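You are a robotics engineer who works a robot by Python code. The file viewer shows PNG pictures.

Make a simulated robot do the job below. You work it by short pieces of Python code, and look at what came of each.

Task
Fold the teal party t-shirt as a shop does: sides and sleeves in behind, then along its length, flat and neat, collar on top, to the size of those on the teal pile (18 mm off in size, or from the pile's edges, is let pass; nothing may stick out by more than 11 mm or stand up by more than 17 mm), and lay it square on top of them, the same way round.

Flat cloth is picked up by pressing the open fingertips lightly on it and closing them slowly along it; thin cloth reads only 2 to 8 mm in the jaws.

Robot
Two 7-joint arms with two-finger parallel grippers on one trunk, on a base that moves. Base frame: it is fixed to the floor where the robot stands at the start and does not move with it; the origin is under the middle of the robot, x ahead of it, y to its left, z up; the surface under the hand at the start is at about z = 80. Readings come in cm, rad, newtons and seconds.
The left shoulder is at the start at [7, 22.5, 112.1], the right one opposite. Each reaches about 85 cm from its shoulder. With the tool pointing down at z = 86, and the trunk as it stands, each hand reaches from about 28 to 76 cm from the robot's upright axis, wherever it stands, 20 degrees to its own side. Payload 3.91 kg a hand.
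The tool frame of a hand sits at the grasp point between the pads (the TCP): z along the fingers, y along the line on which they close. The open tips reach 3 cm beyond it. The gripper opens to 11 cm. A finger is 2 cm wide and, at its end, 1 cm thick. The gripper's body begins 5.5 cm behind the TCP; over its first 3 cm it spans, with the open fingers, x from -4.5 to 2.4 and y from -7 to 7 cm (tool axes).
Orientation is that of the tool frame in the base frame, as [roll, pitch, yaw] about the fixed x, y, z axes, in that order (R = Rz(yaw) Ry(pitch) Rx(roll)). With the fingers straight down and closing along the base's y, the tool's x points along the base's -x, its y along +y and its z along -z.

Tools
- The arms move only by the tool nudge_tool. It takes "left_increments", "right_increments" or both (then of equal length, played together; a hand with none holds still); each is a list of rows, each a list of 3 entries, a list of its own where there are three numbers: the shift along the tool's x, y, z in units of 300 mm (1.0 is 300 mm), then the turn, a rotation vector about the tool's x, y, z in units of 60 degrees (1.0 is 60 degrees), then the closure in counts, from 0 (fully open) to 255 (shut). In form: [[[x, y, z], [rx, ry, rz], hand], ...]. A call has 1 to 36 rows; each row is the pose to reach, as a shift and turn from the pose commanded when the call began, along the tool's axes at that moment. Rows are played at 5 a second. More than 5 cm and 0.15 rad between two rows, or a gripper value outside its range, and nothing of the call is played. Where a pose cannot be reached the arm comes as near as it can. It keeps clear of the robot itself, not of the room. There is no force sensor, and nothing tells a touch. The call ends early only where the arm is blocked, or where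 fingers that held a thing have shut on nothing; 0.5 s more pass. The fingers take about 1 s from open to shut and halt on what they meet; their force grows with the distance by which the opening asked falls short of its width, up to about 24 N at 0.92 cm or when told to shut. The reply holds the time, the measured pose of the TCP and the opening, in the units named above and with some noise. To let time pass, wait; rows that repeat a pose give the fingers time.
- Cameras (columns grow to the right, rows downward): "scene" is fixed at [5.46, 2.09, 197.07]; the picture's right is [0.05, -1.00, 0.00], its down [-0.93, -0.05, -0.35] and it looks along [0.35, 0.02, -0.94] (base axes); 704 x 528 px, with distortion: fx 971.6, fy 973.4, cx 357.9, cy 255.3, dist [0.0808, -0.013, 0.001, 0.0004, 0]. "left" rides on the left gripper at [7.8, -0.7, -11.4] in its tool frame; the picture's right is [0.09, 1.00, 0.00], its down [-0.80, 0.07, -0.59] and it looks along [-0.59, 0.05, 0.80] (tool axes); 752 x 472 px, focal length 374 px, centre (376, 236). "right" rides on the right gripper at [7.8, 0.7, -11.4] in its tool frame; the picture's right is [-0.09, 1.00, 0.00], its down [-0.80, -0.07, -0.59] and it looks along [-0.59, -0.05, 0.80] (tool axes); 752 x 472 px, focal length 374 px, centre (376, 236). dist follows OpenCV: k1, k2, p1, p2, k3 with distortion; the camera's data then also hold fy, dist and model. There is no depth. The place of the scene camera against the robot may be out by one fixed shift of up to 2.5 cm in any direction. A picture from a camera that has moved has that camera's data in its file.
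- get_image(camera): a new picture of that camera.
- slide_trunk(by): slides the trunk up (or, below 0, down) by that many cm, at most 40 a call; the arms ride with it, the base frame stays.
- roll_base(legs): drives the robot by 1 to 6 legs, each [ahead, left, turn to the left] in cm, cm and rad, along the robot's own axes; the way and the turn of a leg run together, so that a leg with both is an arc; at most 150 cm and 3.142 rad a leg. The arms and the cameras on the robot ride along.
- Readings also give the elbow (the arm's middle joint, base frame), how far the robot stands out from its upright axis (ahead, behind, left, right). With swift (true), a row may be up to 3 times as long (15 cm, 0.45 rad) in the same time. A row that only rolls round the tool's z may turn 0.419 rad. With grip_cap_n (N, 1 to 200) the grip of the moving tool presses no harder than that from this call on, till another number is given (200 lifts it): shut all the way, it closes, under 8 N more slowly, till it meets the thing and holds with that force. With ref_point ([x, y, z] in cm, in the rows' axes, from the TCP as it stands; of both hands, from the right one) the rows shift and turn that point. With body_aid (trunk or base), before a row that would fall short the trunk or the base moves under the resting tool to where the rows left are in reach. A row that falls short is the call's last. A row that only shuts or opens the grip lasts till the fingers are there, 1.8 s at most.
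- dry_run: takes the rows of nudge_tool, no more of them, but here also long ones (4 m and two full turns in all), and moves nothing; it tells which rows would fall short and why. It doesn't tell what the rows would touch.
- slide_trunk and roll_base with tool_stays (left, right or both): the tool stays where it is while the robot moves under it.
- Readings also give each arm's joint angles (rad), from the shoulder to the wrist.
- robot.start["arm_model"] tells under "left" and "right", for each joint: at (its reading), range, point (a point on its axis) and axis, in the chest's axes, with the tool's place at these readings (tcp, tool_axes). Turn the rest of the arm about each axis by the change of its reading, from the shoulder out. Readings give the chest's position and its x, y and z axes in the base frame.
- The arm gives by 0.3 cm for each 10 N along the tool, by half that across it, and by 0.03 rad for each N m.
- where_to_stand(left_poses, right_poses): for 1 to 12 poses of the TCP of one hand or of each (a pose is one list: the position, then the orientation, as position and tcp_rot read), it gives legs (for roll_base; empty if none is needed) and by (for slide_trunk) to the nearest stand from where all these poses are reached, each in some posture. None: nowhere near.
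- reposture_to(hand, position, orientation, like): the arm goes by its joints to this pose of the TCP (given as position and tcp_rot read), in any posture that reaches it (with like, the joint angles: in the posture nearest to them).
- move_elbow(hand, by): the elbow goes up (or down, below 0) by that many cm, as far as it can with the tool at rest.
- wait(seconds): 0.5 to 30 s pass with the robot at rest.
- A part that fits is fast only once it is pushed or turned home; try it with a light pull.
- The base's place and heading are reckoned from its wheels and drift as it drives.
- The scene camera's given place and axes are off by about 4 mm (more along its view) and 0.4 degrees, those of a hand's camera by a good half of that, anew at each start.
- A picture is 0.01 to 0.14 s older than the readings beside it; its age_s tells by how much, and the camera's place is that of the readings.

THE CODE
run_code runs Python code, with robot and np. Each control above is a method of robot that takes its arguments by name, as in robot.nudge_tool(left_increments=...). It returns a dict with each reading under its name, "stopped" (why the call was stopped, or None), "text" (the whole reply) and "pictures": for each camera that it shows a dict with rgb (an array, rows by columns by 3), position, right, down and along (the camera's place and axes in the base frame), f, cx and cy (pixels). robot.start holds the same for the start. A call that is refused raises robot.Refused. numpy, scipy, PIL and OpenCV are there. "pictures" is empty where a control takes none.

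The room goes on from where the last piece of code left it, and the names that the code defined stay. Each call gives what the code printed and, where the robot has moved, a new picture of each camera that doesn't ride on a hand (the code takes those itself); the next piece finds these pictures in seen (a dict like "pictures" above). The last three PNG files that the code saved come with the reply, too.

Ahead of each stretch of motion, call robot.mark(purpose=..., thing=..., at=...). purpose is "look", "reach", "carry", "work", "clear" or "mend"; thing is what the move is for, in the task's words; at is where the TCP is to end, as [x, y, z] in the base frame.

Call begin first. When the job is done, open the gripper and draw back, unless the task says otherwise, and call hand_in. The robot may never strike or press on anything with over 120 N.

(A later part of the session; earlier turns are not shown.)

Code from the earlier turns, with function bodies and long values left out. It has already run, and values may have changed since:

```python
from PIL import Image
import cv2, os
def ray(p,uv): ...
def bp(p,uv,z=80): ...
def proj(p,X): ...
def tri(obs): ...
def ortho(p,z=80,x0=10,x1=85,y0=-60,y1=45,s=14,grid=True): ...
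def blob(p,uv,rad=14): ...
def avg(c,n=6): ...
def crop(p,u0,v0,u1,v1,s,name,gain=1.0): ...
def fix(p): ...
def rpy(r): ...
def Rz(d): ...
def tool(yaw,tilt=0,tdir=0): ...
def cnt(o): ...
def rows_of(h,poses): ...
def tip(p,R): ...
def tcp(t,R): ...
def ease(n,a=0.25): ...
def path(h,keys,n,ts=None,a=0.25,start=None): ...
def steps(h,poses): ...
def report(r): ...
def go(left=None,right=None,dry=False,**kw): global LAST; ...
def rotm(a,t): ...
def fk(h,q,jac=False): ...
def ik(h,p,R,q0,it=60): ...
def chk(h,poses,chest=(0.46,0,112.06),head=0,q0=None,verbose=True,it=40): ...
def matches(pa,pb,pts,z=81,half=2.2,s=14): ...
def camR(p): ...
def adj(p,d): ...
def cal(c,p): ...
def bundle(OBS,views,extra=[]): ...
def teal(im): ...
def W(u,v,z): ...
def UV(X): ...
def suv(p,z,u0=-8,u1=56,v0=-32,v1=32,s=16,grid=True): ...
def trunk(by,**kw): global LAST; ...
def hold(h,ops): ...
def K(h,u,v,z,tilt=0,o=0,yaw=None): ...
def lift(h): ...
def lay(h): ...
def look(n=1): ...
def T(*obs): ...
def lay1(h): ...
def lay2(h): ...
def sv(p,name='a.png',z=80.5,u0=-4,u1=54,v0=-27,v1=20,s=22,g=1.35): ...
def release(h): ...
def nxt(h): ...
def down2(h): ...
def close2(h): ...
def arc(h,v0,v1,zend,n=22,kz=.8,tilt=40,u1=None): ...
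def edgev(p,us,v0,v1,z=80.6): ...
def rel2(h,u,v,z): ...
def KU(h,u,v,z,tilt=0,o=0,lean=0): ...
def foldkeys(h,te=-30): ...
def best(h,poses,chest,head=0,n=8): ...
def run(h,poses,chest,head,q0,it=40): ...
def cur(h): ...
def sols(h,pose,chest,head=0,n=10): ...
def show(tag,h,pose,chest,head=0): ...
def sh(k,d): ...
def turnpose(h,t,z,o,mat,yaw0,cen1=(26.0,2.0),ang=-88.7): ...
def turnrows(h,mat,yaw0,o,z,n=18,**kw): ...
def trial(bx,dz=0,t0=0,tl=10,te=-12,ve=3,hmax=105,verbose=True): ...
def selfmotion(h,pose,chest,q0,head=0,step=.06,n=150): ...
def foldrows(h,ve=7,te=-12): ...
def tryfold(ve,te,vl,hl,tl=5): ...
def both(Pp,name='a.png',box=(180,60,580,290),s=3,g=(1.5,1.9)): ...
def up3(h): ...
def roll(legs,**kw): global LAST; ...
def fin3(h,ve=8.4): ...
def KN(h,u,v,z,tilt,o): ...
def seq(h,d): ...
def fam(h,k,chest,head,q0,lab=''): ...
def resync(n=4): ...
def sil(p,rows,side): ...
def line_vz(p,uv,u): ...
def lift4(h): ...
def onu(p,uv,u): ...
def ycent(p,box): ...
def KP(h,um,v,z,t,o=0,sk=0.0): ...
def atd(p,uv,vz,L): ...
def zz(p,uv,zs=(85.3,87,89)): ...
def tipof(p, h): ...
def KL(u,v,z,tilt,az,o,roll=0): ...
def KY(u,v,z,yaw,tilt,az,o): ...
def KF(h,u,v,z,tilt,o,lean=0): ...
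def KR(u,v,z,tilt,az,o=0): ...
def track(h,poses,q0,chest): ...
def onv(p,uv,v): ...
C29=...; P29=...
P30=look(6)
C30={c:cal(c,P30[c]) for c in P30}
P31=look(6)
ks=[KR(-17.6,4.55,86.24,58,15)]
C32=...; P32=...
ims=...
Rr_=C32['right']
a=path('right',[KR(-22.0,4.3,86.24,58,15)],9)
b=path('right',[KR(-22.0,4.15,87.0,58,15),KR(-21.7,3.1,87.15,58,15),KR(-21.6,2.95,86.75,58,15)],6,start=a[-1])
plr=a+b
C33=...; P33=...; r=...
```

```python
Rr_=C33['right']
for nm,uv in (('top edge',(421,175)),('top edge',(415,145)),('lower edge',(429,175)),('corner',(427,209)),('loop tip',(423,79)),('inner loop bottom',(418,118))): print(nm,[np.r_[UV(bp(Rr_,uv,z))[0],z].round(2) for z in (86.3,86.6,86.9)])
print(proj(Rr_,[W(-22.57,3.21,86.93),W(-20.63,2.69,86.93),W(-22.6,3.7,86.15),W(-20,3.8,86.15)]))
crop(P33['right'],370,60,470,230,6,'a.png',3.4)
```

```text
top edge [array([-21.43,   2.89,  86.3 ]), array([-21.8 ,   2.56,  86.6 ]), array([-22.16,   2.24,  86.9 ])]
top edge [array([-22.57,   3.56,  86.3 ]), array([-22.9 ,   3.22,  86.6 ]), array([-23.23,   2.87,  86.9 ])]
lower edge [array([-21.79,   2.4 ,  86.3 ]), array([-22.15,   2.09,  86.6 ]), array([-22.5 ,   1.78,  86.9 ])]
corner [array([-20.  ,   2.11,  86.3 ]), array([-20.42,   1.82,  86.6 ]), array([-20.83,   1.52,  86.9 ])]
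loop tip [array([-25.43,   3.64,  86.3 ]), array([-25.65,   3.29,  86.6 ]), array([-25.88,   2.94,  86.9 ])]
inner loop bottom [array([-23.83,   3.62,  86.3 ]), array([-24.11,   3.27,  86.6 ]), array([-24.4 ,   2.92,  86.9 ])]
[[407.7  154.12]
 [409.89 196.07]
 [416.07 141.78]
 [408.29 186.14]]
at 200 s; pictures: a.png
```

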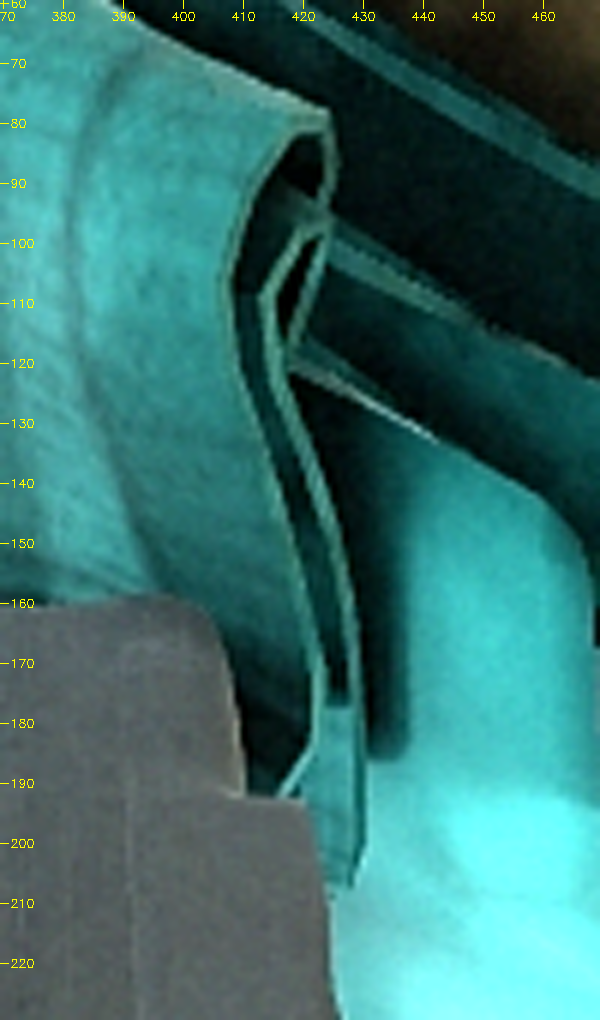

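```python
plr=path('right',[KR(-21.4,2.92,86.0,58,15),KR(-19.3,2.9,85.98,58,15)],10,ts=[1.6,4.5])
r=go(None,plr,dry=True)
if 'every row' in r['text']:
    r=go(None,plr)
    P34=look(6); C34={c:cal(c,P34[c]) for c in P34}
    crop(P34['right'],200,0,520,260,4,'a.png',2.8)
```

```text
right max step [0.52 0.  ]
every row is in reach
t 202.4 stopped None
left [ 61.04 -42.77  96.76] err [-0.08 -0.06 -0.02] rot err [ 0.6  -0.12  0.22] open 0.24 q [1.625, -0.239, -1.824, 1.037, -1.25, 0.178, 1.41] elbow [47.9, -14.1, 128.4]
right [ 56.72 -44.18  88.83] err [-0.02 -0.14  0.41] rot err [ 0.37 -0.49 -0.11] open 0.0 q [-0.524, -0.056, 0.119, 2.11, -0.497, -0.553, -1.552] elbow [6.0, -48.8, 100.4]
[]
at 203 s; pictures: scene, s.png, h.png, a.png
```

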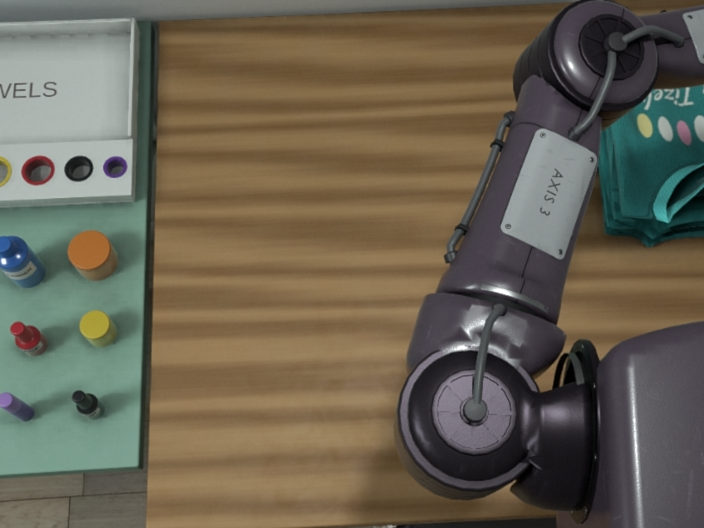

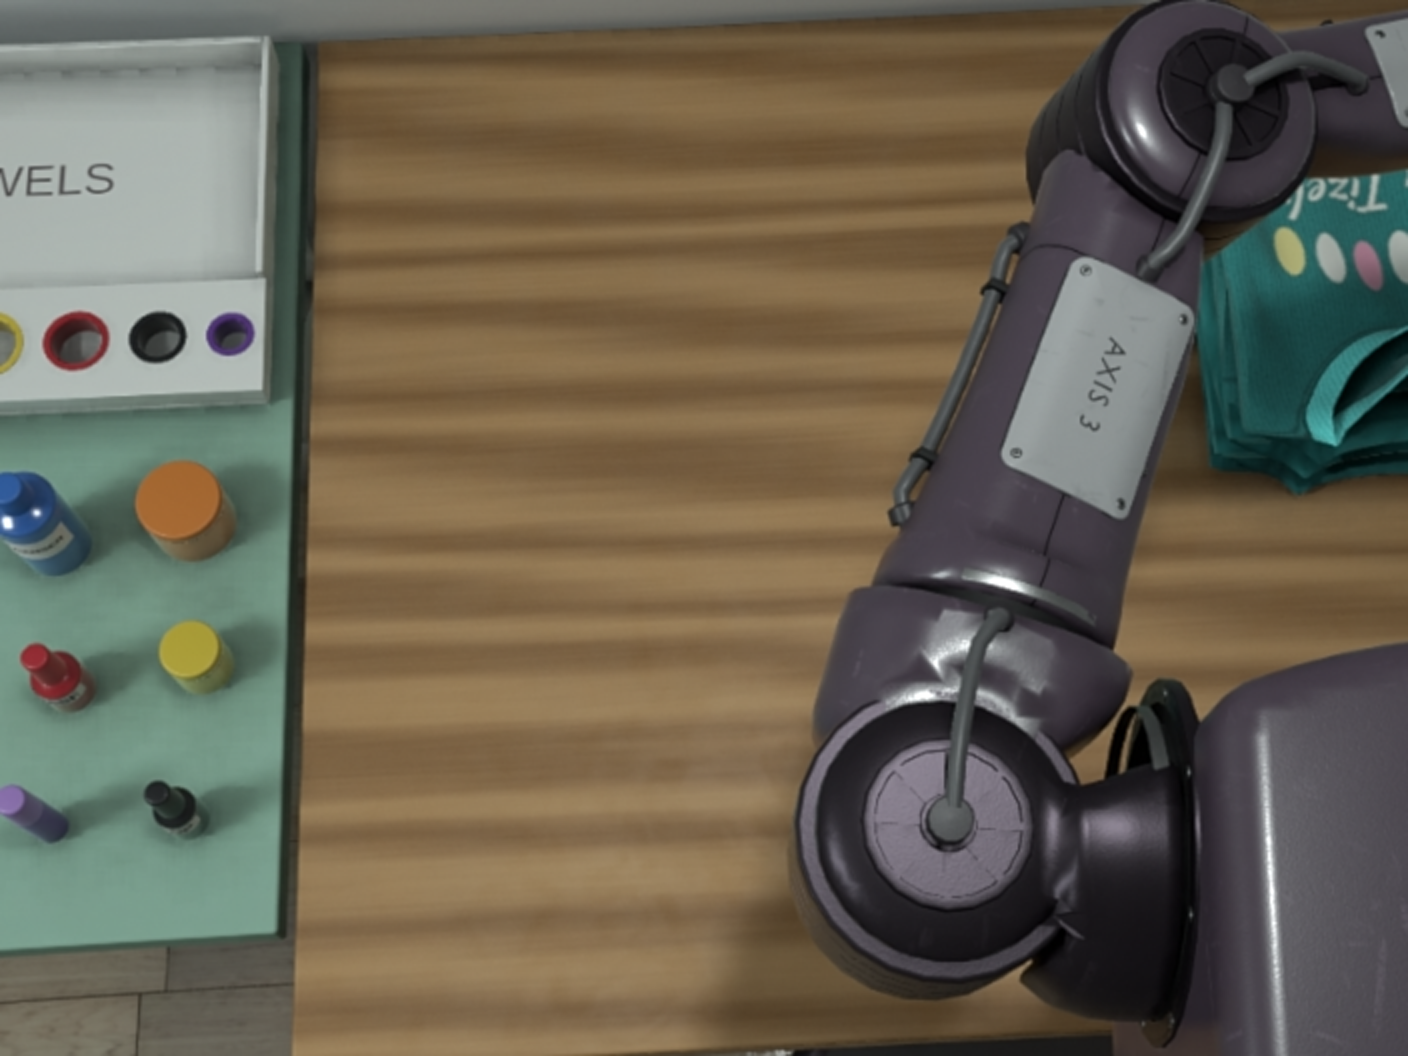

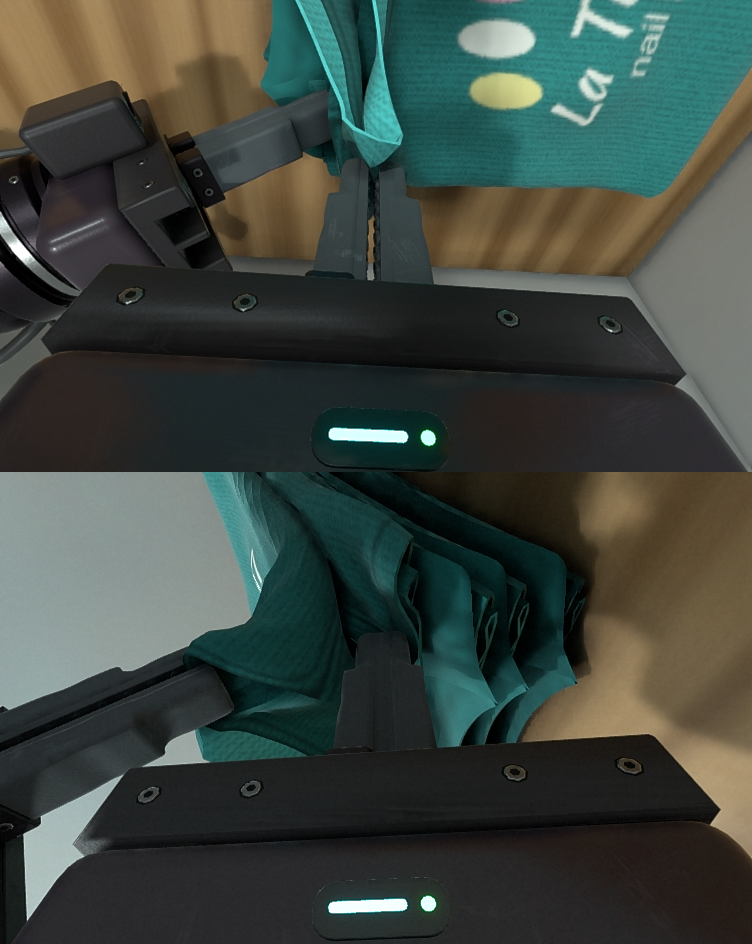

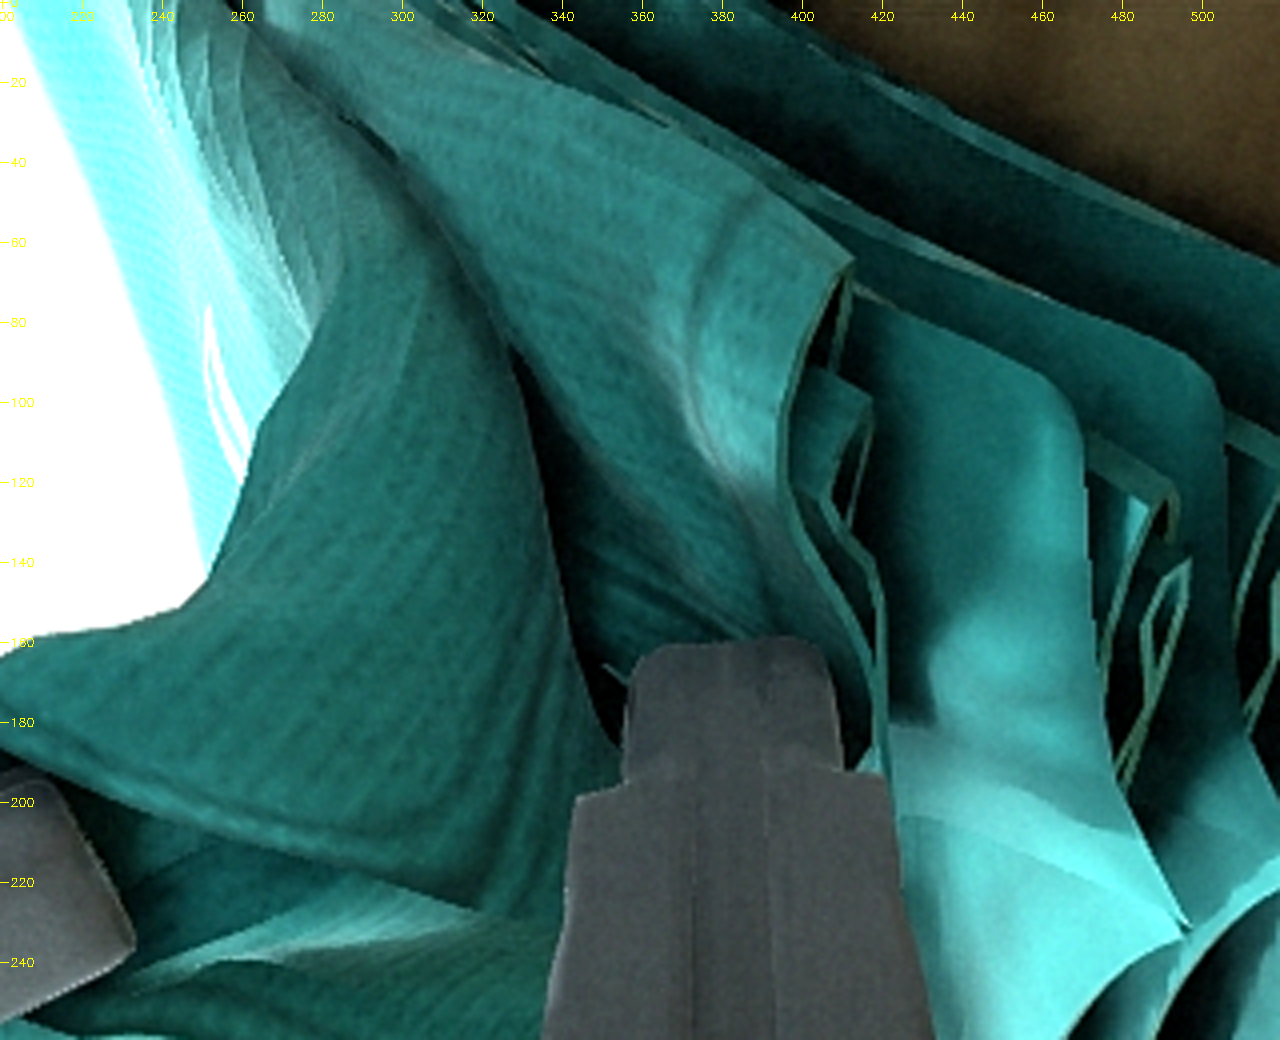

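```python
Rr_=C34['right']
for nm,uv in (('outer tip',(412,65)),('inner tip',(417,99)),('outer top',(395,115)),('inner bottom',(412,129)),('bright',(352,167))): print(nm,[onv(Rr_,uv,v) for v in (2.9,3.3,3.7,4.2)])
for nm,uv in (('outer tip',(423,79)),('inner tip',(423,96))): print('before',nm,[onv(C33['right'],uv,v) for v in (2.9,3.3,3.7)])
for uv in ((390,47),(360,31),(330,17)): print(uv,zz(Rr_,uv,(86.2,86.8)))
crop(P34['right'],320,50,450,230,6,'a.png',4.2)
crop(P34['left'],250,20,430,200,6,'b.png',2.4)
```

```text
outer tip [array([-24.29,   2.9 ,  86.92]), array([-24.06,   3.3 ,  86.6 ]), array([-23.83,   3.7 ,  86.29]), array([-23.54,   4.2 ,  85.9 ])]
inner tip [array([-23.  ,   2.9 ,  86.52]), array([-22.72,   3.3 ,  86.19]), array([-22.43,   3.7 ,  85.86]), array([-22.08,   4.2 ,  85.45])]
outer top [array([-22.63,   2.9 ,  87.42]), array([-22.33,   3.3 ,  87.13]), array([-22.03,   3.7 ,  86.84]), array([-21.65,   4.2 ,  86.47])]
inner bottom [array([-21.79,   2.9 ,  86.57]), array([-21.46,   3.3 ,  86.24]), array([-21.12,   3.7 ,  85.91]), array([-20.7,   4.2,  85.5])]
bright [array([-20.99,   2.9 ,  89.17]), array([-20.62,   3.3 ,  88.95]), array([-20.25,   3.7 ,  88.73]), array([-19.79,   4.2 ,  88.46])]
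before outer tip [array([-25.91,   2.9 ,  86.94]), array([-25.65,   3.3 ,  86.6 ]), array([-25.39,   3.7 ,  86.25])]
before inner tip [array([-25.26,   2.9 ,  86.83]), array([-24.97,   3.3 ,  86.48]), array([-24.69,   3.7 ,  86.13])]
(390, 47) [array([-23.8,   5.3,  86.2]), array([-24.3,   4.4,  86.8])]
(360, 31) [array([-23.6,   7.5,  86.2]), array([-24.1,   6.5,  86.8])]
(330, 17) [array([-23.3,  10.2,  86.2]), array([-23.8,   9. ,  86.8])]
at 203 s; pictures: a.png, b.png
```

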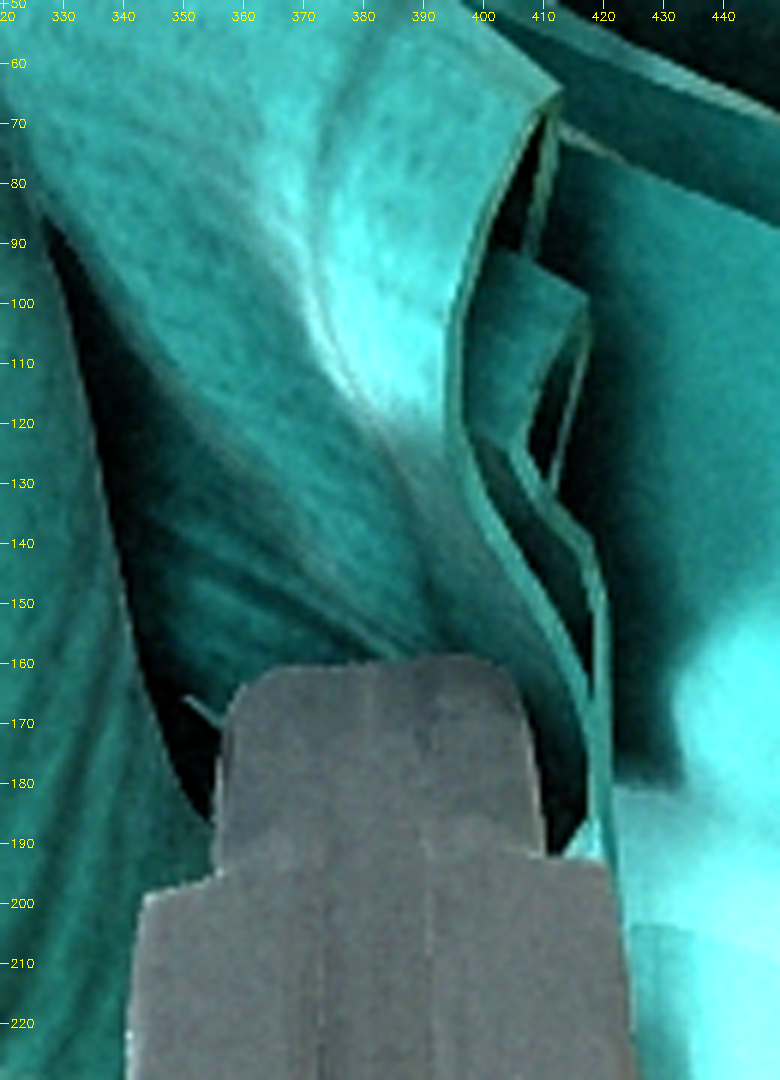

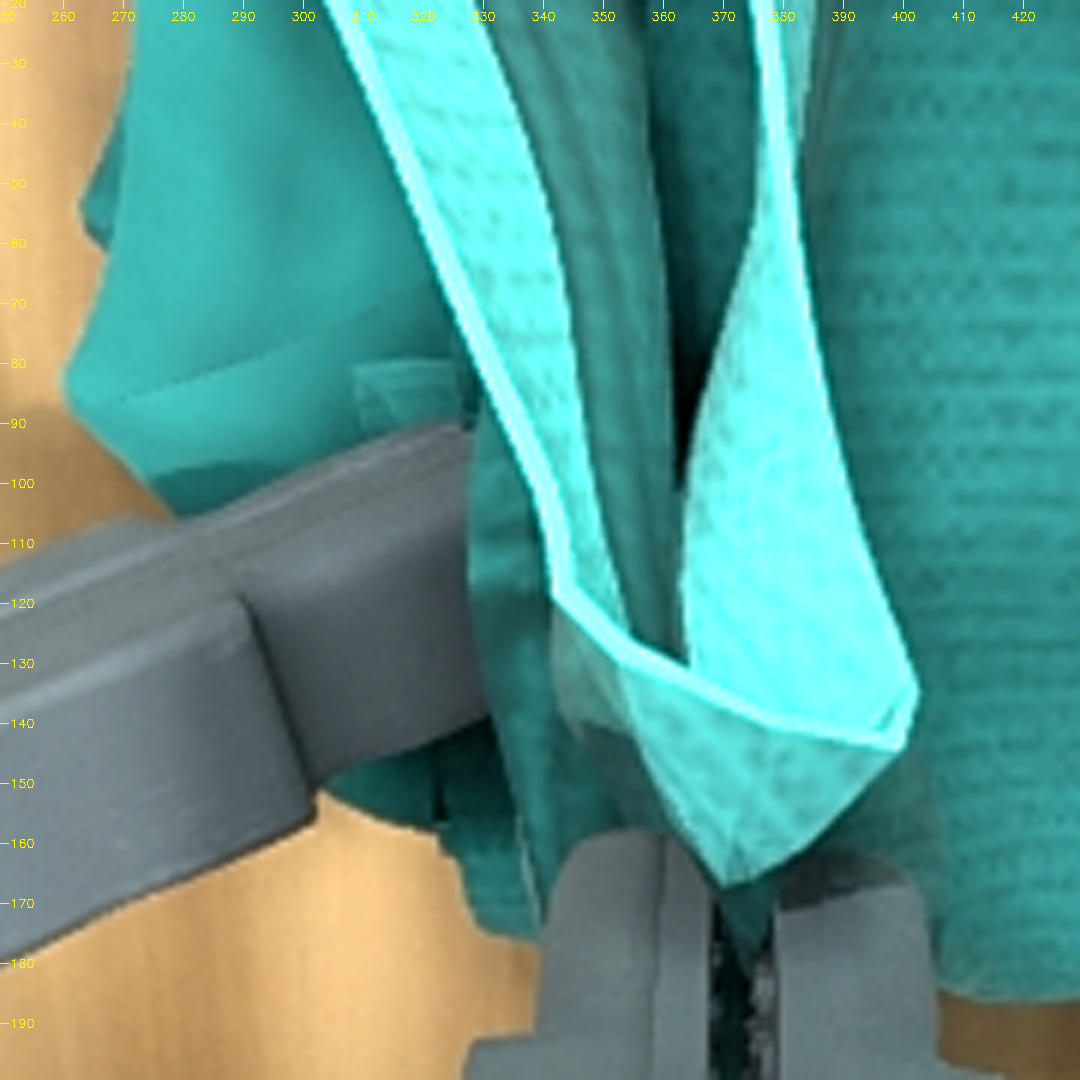

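```python
plr=path('right',[KR(-19.3,2.85,86.9,58,15),KR(-18.6,2.35,87.1,58,12)],5)
r=go(None,plr)
P35=look(6); C35={c:cal(c,P35[c]) for c in P35}
crop(P35['right'],200,0,520,260,4,'a.png',2.8)
```

```text
t 203.8 stopped None
left [ 61.07 -42.75  96.77] err [-0.05 -0.04 -0.01] rot err [ 0.59 -0.06  0.21] open 0.24 q [1.627, -0.241, -1.824, 1.037, -1.25, 0.178, 1.412] elbow [47.9, -14.2, 128.5]
right [ 56.06 -43.32  89.77] err [-0.02 -0.02  0.23] rot err [0.24 0.18 0.26] open 0.0 q [-0.567, -0.094, 0.065, 2.164, -0.396, -0.593, -1.606] elbow [4.9, -47.5, 101.1]
[]
at 204 s; pictures: scene, s.png, h.png, a.png
```

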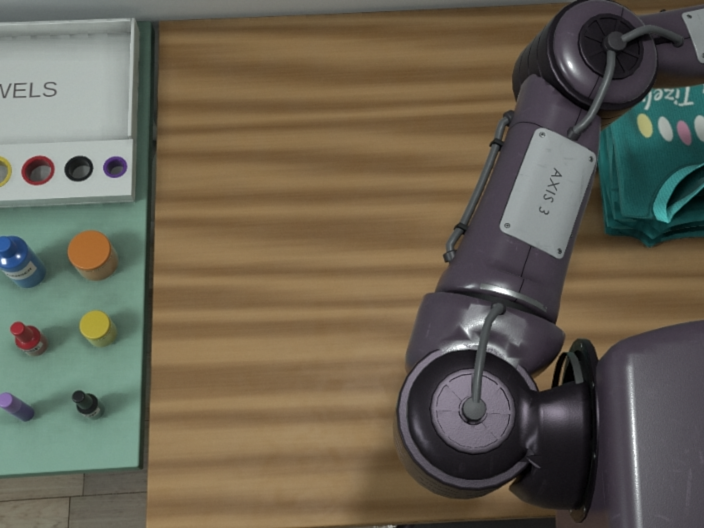

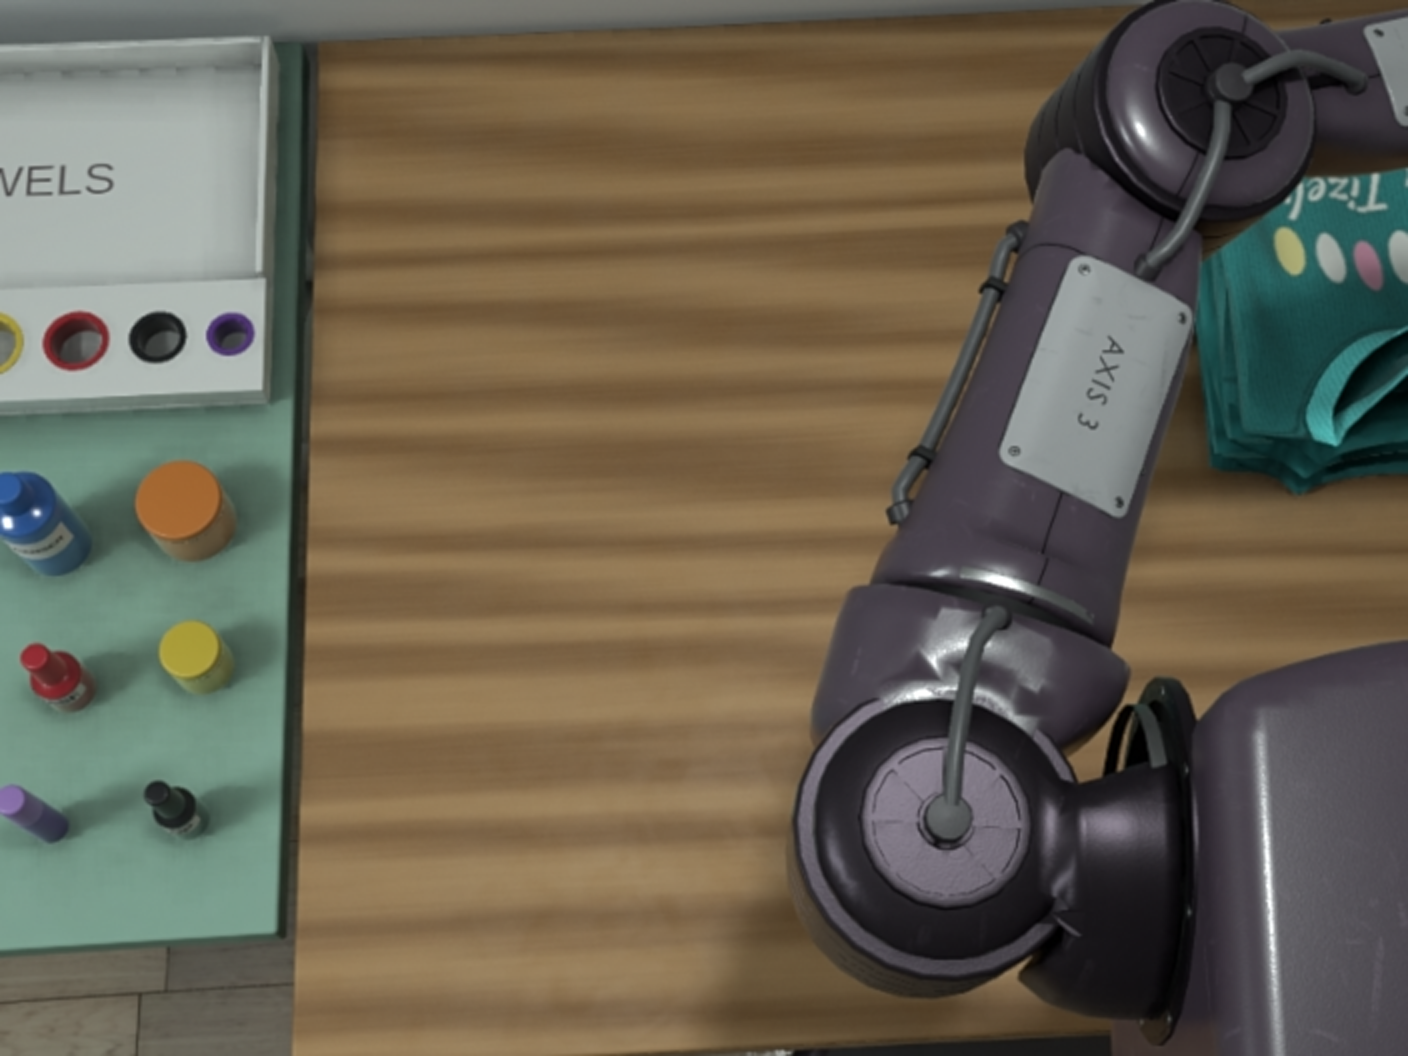

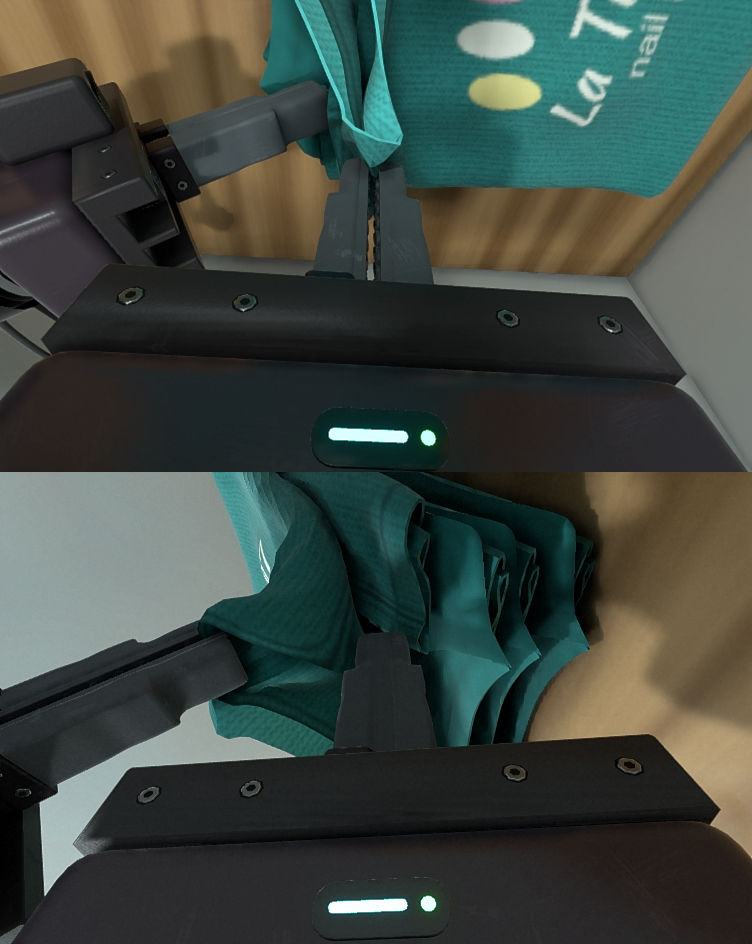

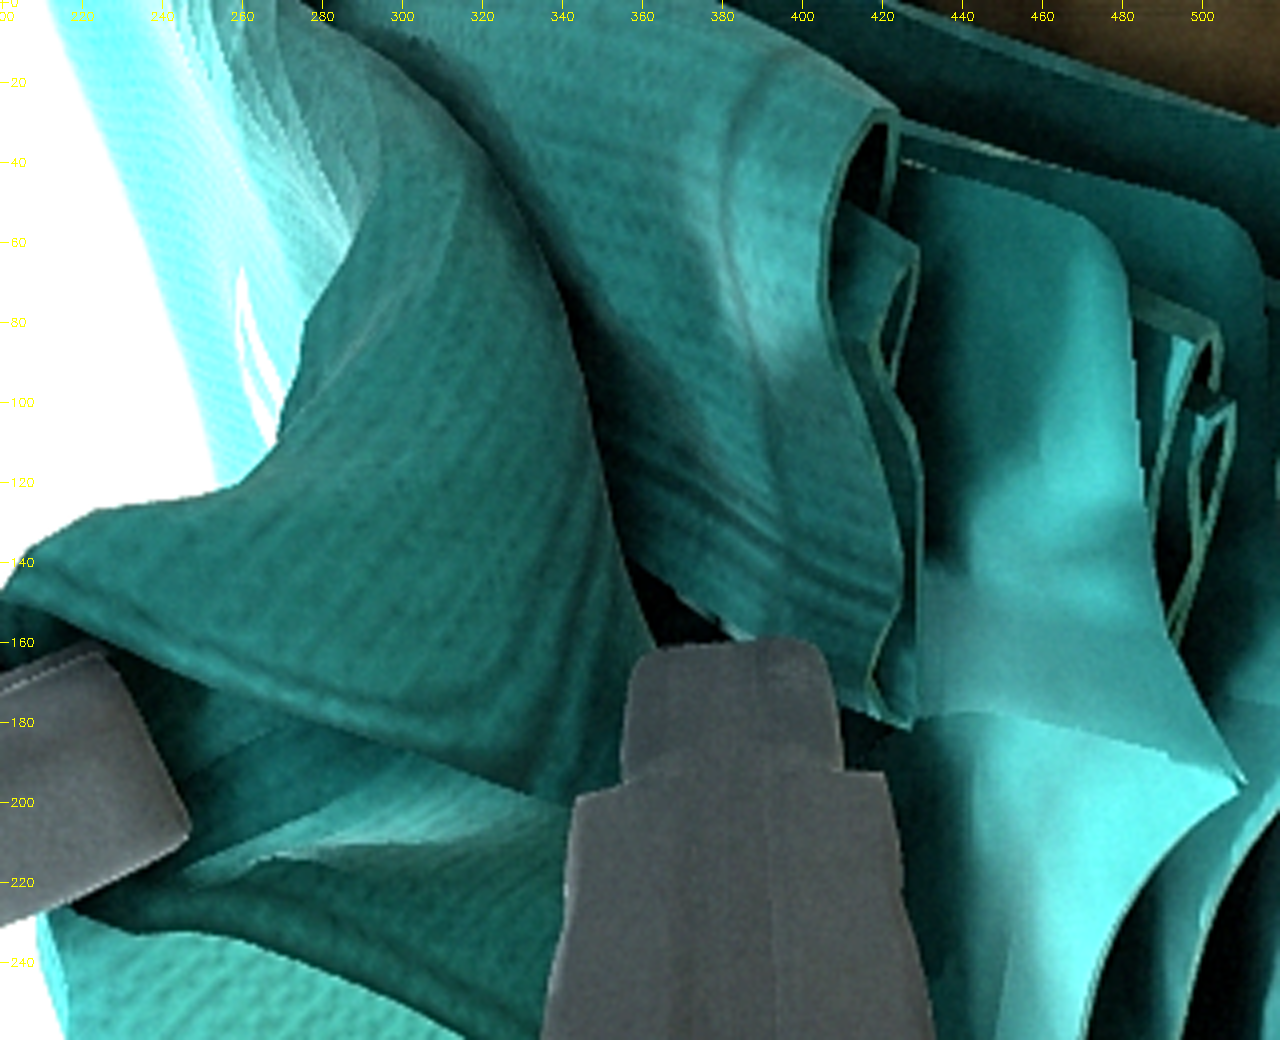

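```python
Rr_=C35['right']
for nm,uv in (('outer tip',(422,27)),('inner tip',(429,62)),('inner bottom',(423,96))): print(nm,[onv(Rr_,uv,v) for v in (2.9,3.3,3.7)])
for nm,uv in (('corner',(427,181)),('top edge',(417,170)),('seam',(424,148)),('flap edge',(380,156)),('flap edge',(358,141))): print(nm,[np.r_[UV(bp(Rr_,uv,z))[0],z].round(2) for z in (86.3,86.6,86.9)])
crop(P35['right'],330,110,470,250,7,'a.png',5.5)
crop(P35['left'],250,20,430,200,6,'b.png',2.4)
ims=[cv2.resize(np.clip(Pp['scene']['rgb'][160:250,590:704].astype(float)*2.6,0,255).astype(np.uint8),None,fx=4,fy=4,interpolation=cv2.INTER_CUBIC) for Pp in (P29,P33,P35)]
Image.fromarray(np.hstack(ims)).save('c.png')
```

```text
outer tip [array([-24.23,   2.9 ,  86.92]), array([-24.07,   3.3 ,  86.59]), array([-23.9 ,   3.7 ,  86.27])]
inner tip [array([-23.  ,   2.9 ,  86.44]), array([-22.79,   3.3 ,  86.1 ]), array([-22.58,   3.7 ,  85.75])]
inner bottom [array([-21.75,   2.9 ,  86.54]), array([-21.49,   3.3 ,  86.2 ]), array([-21.23,   3.7 ,  85.86])]
corner [array([-17.97,   2.24,  86.3 ]), array([-18.32,   1.92,  86.6 ]), array([-18.66,   1.59,  86.9 ])]
top edge [array([-18.09,   3.01,  86.3 ]), array([-18.43,   2.66,  86.6 ]), array([-18.77,   2.31,  86.9 ])]
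seam [array([-19.43,   2.73,  86.3 ]), array([-19.73,   2.39,  86.6 ]), array([-20.03,   2.05,  86.9 ])]
flap edge [array([-17.  ,   6.09,  86.3 ]), array([-17.38,   5.64,  86.6 ]), array([-17.75,   5.19,  86.9 ])]
flap edge [array([-16.64,   8.38,  86.3 ]), array([-17.03,   7.86,  86.6 ]), array([-17.42,   7.34,  86.9 ])]
at 204 s; pictures: a.png, b.png, c.png
```

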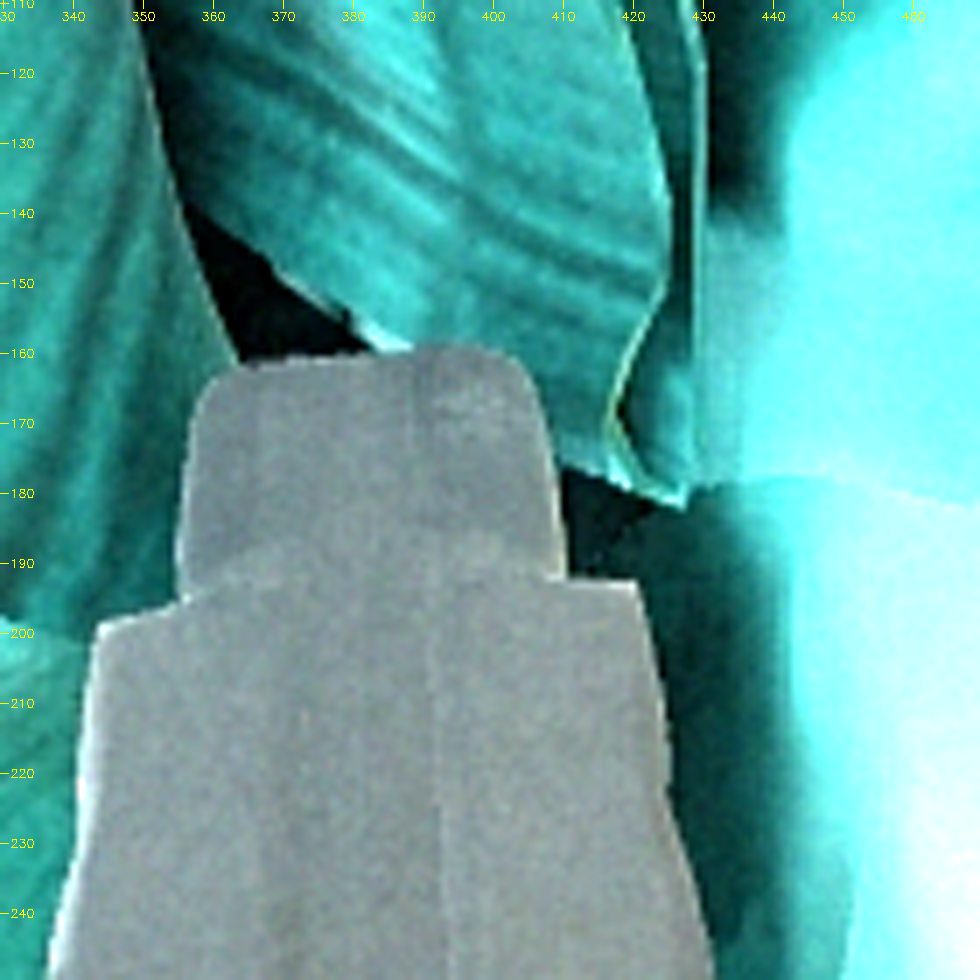

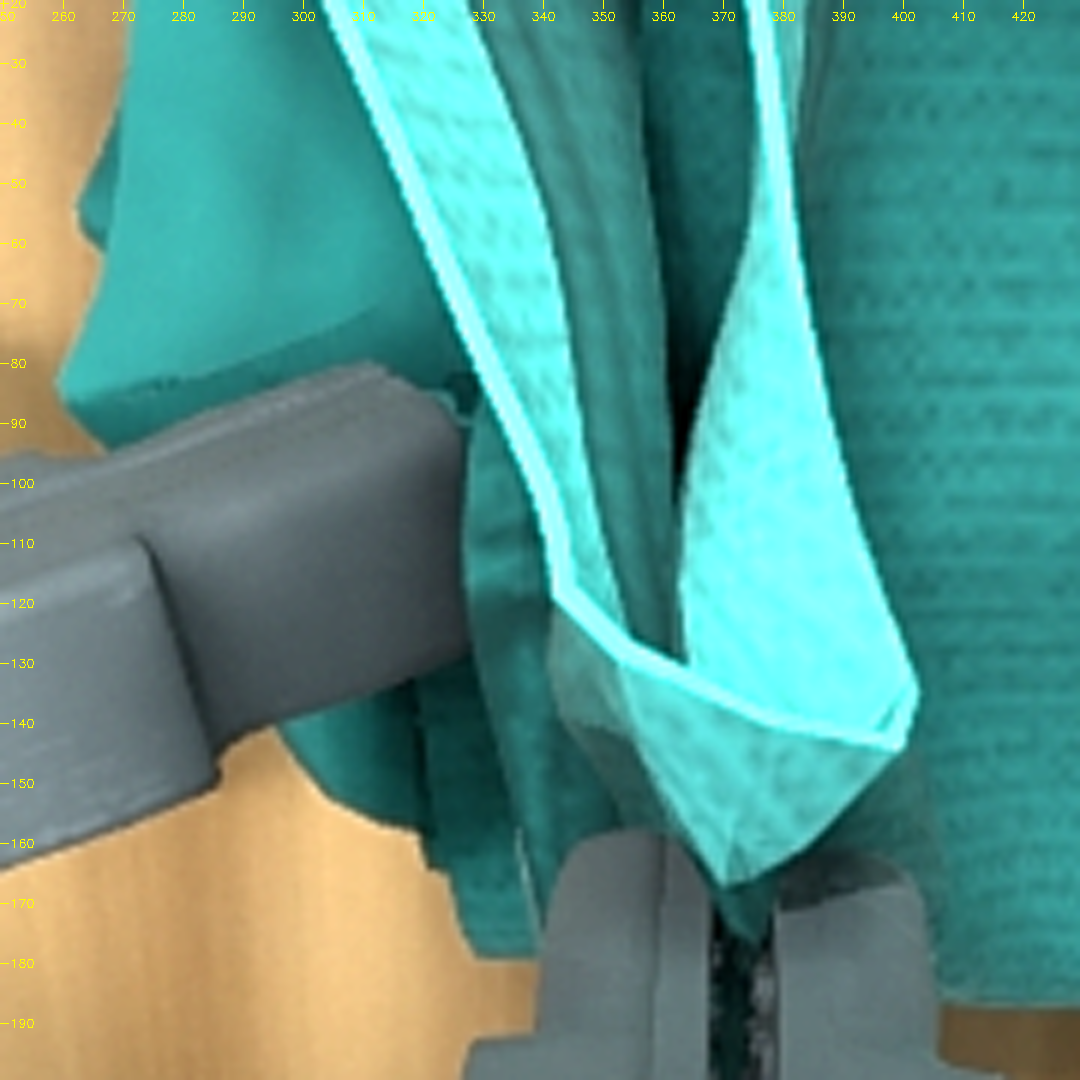

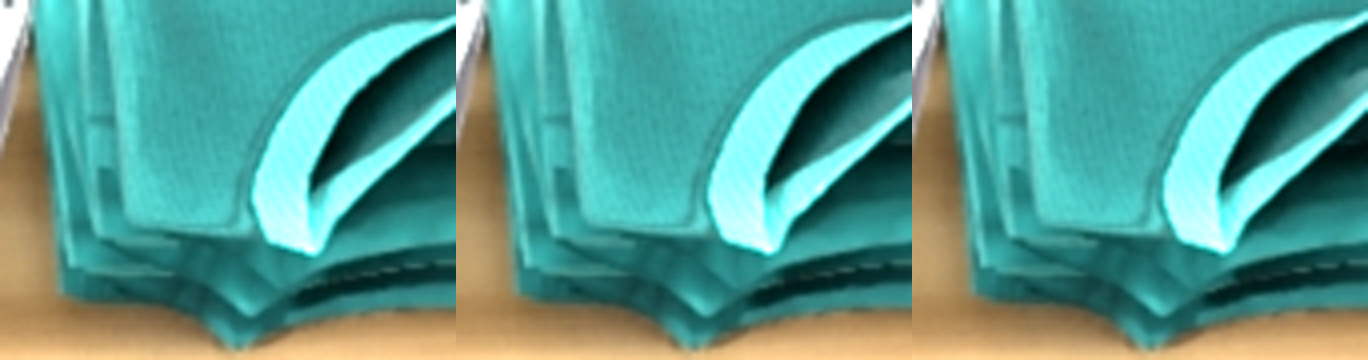

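```python
plr=path('right',[KR(-18.6,0,87.6,59,10),KR(-18.6,-3.2,87.0,62,8),KR(-18.6,-4.8,84.6,64,6)],9)
r=go(None,plr,dry=True)
if 'every row' in r['text']:
    robot.mark(purpose="look",thing="hem of the teal party t-shirt",at=[float(x) for x in plr[-1][0]])
    r=go(None,plr)
    P36=look(8); C36={c:cal(c,P36[c]) for c in P36}
    crop(P36['right'],120,0,440,290,4,'a.png',2.8)
```

```text
right max step [1.31 0.02]
every row is in reach
t 205.9 stopped None
left [ 61.05 -42.79  96.76] err [-0.07 -0.08 -0.02] rot err [ 0.59 -0.06  0.21] open 0.24 q [1.625, -0.241, -1.826, 1.033, -1.25, 0.178, 1.41] elbow [47.9, -14.2, 128.4]
right [ 48.67 -43.83  87.02] err [-0.01  0.03  0.21] rot err [ 0.12 -0.01  0.07] open 0.0 q [-0.876, -0.119, 0.002, 2.18, -0.237, -0.211, -1.721] elbow [-2.3, -46.7, 106.8]
[]
at 206 s; pictures: scene, s.png, h.png, a.png
```

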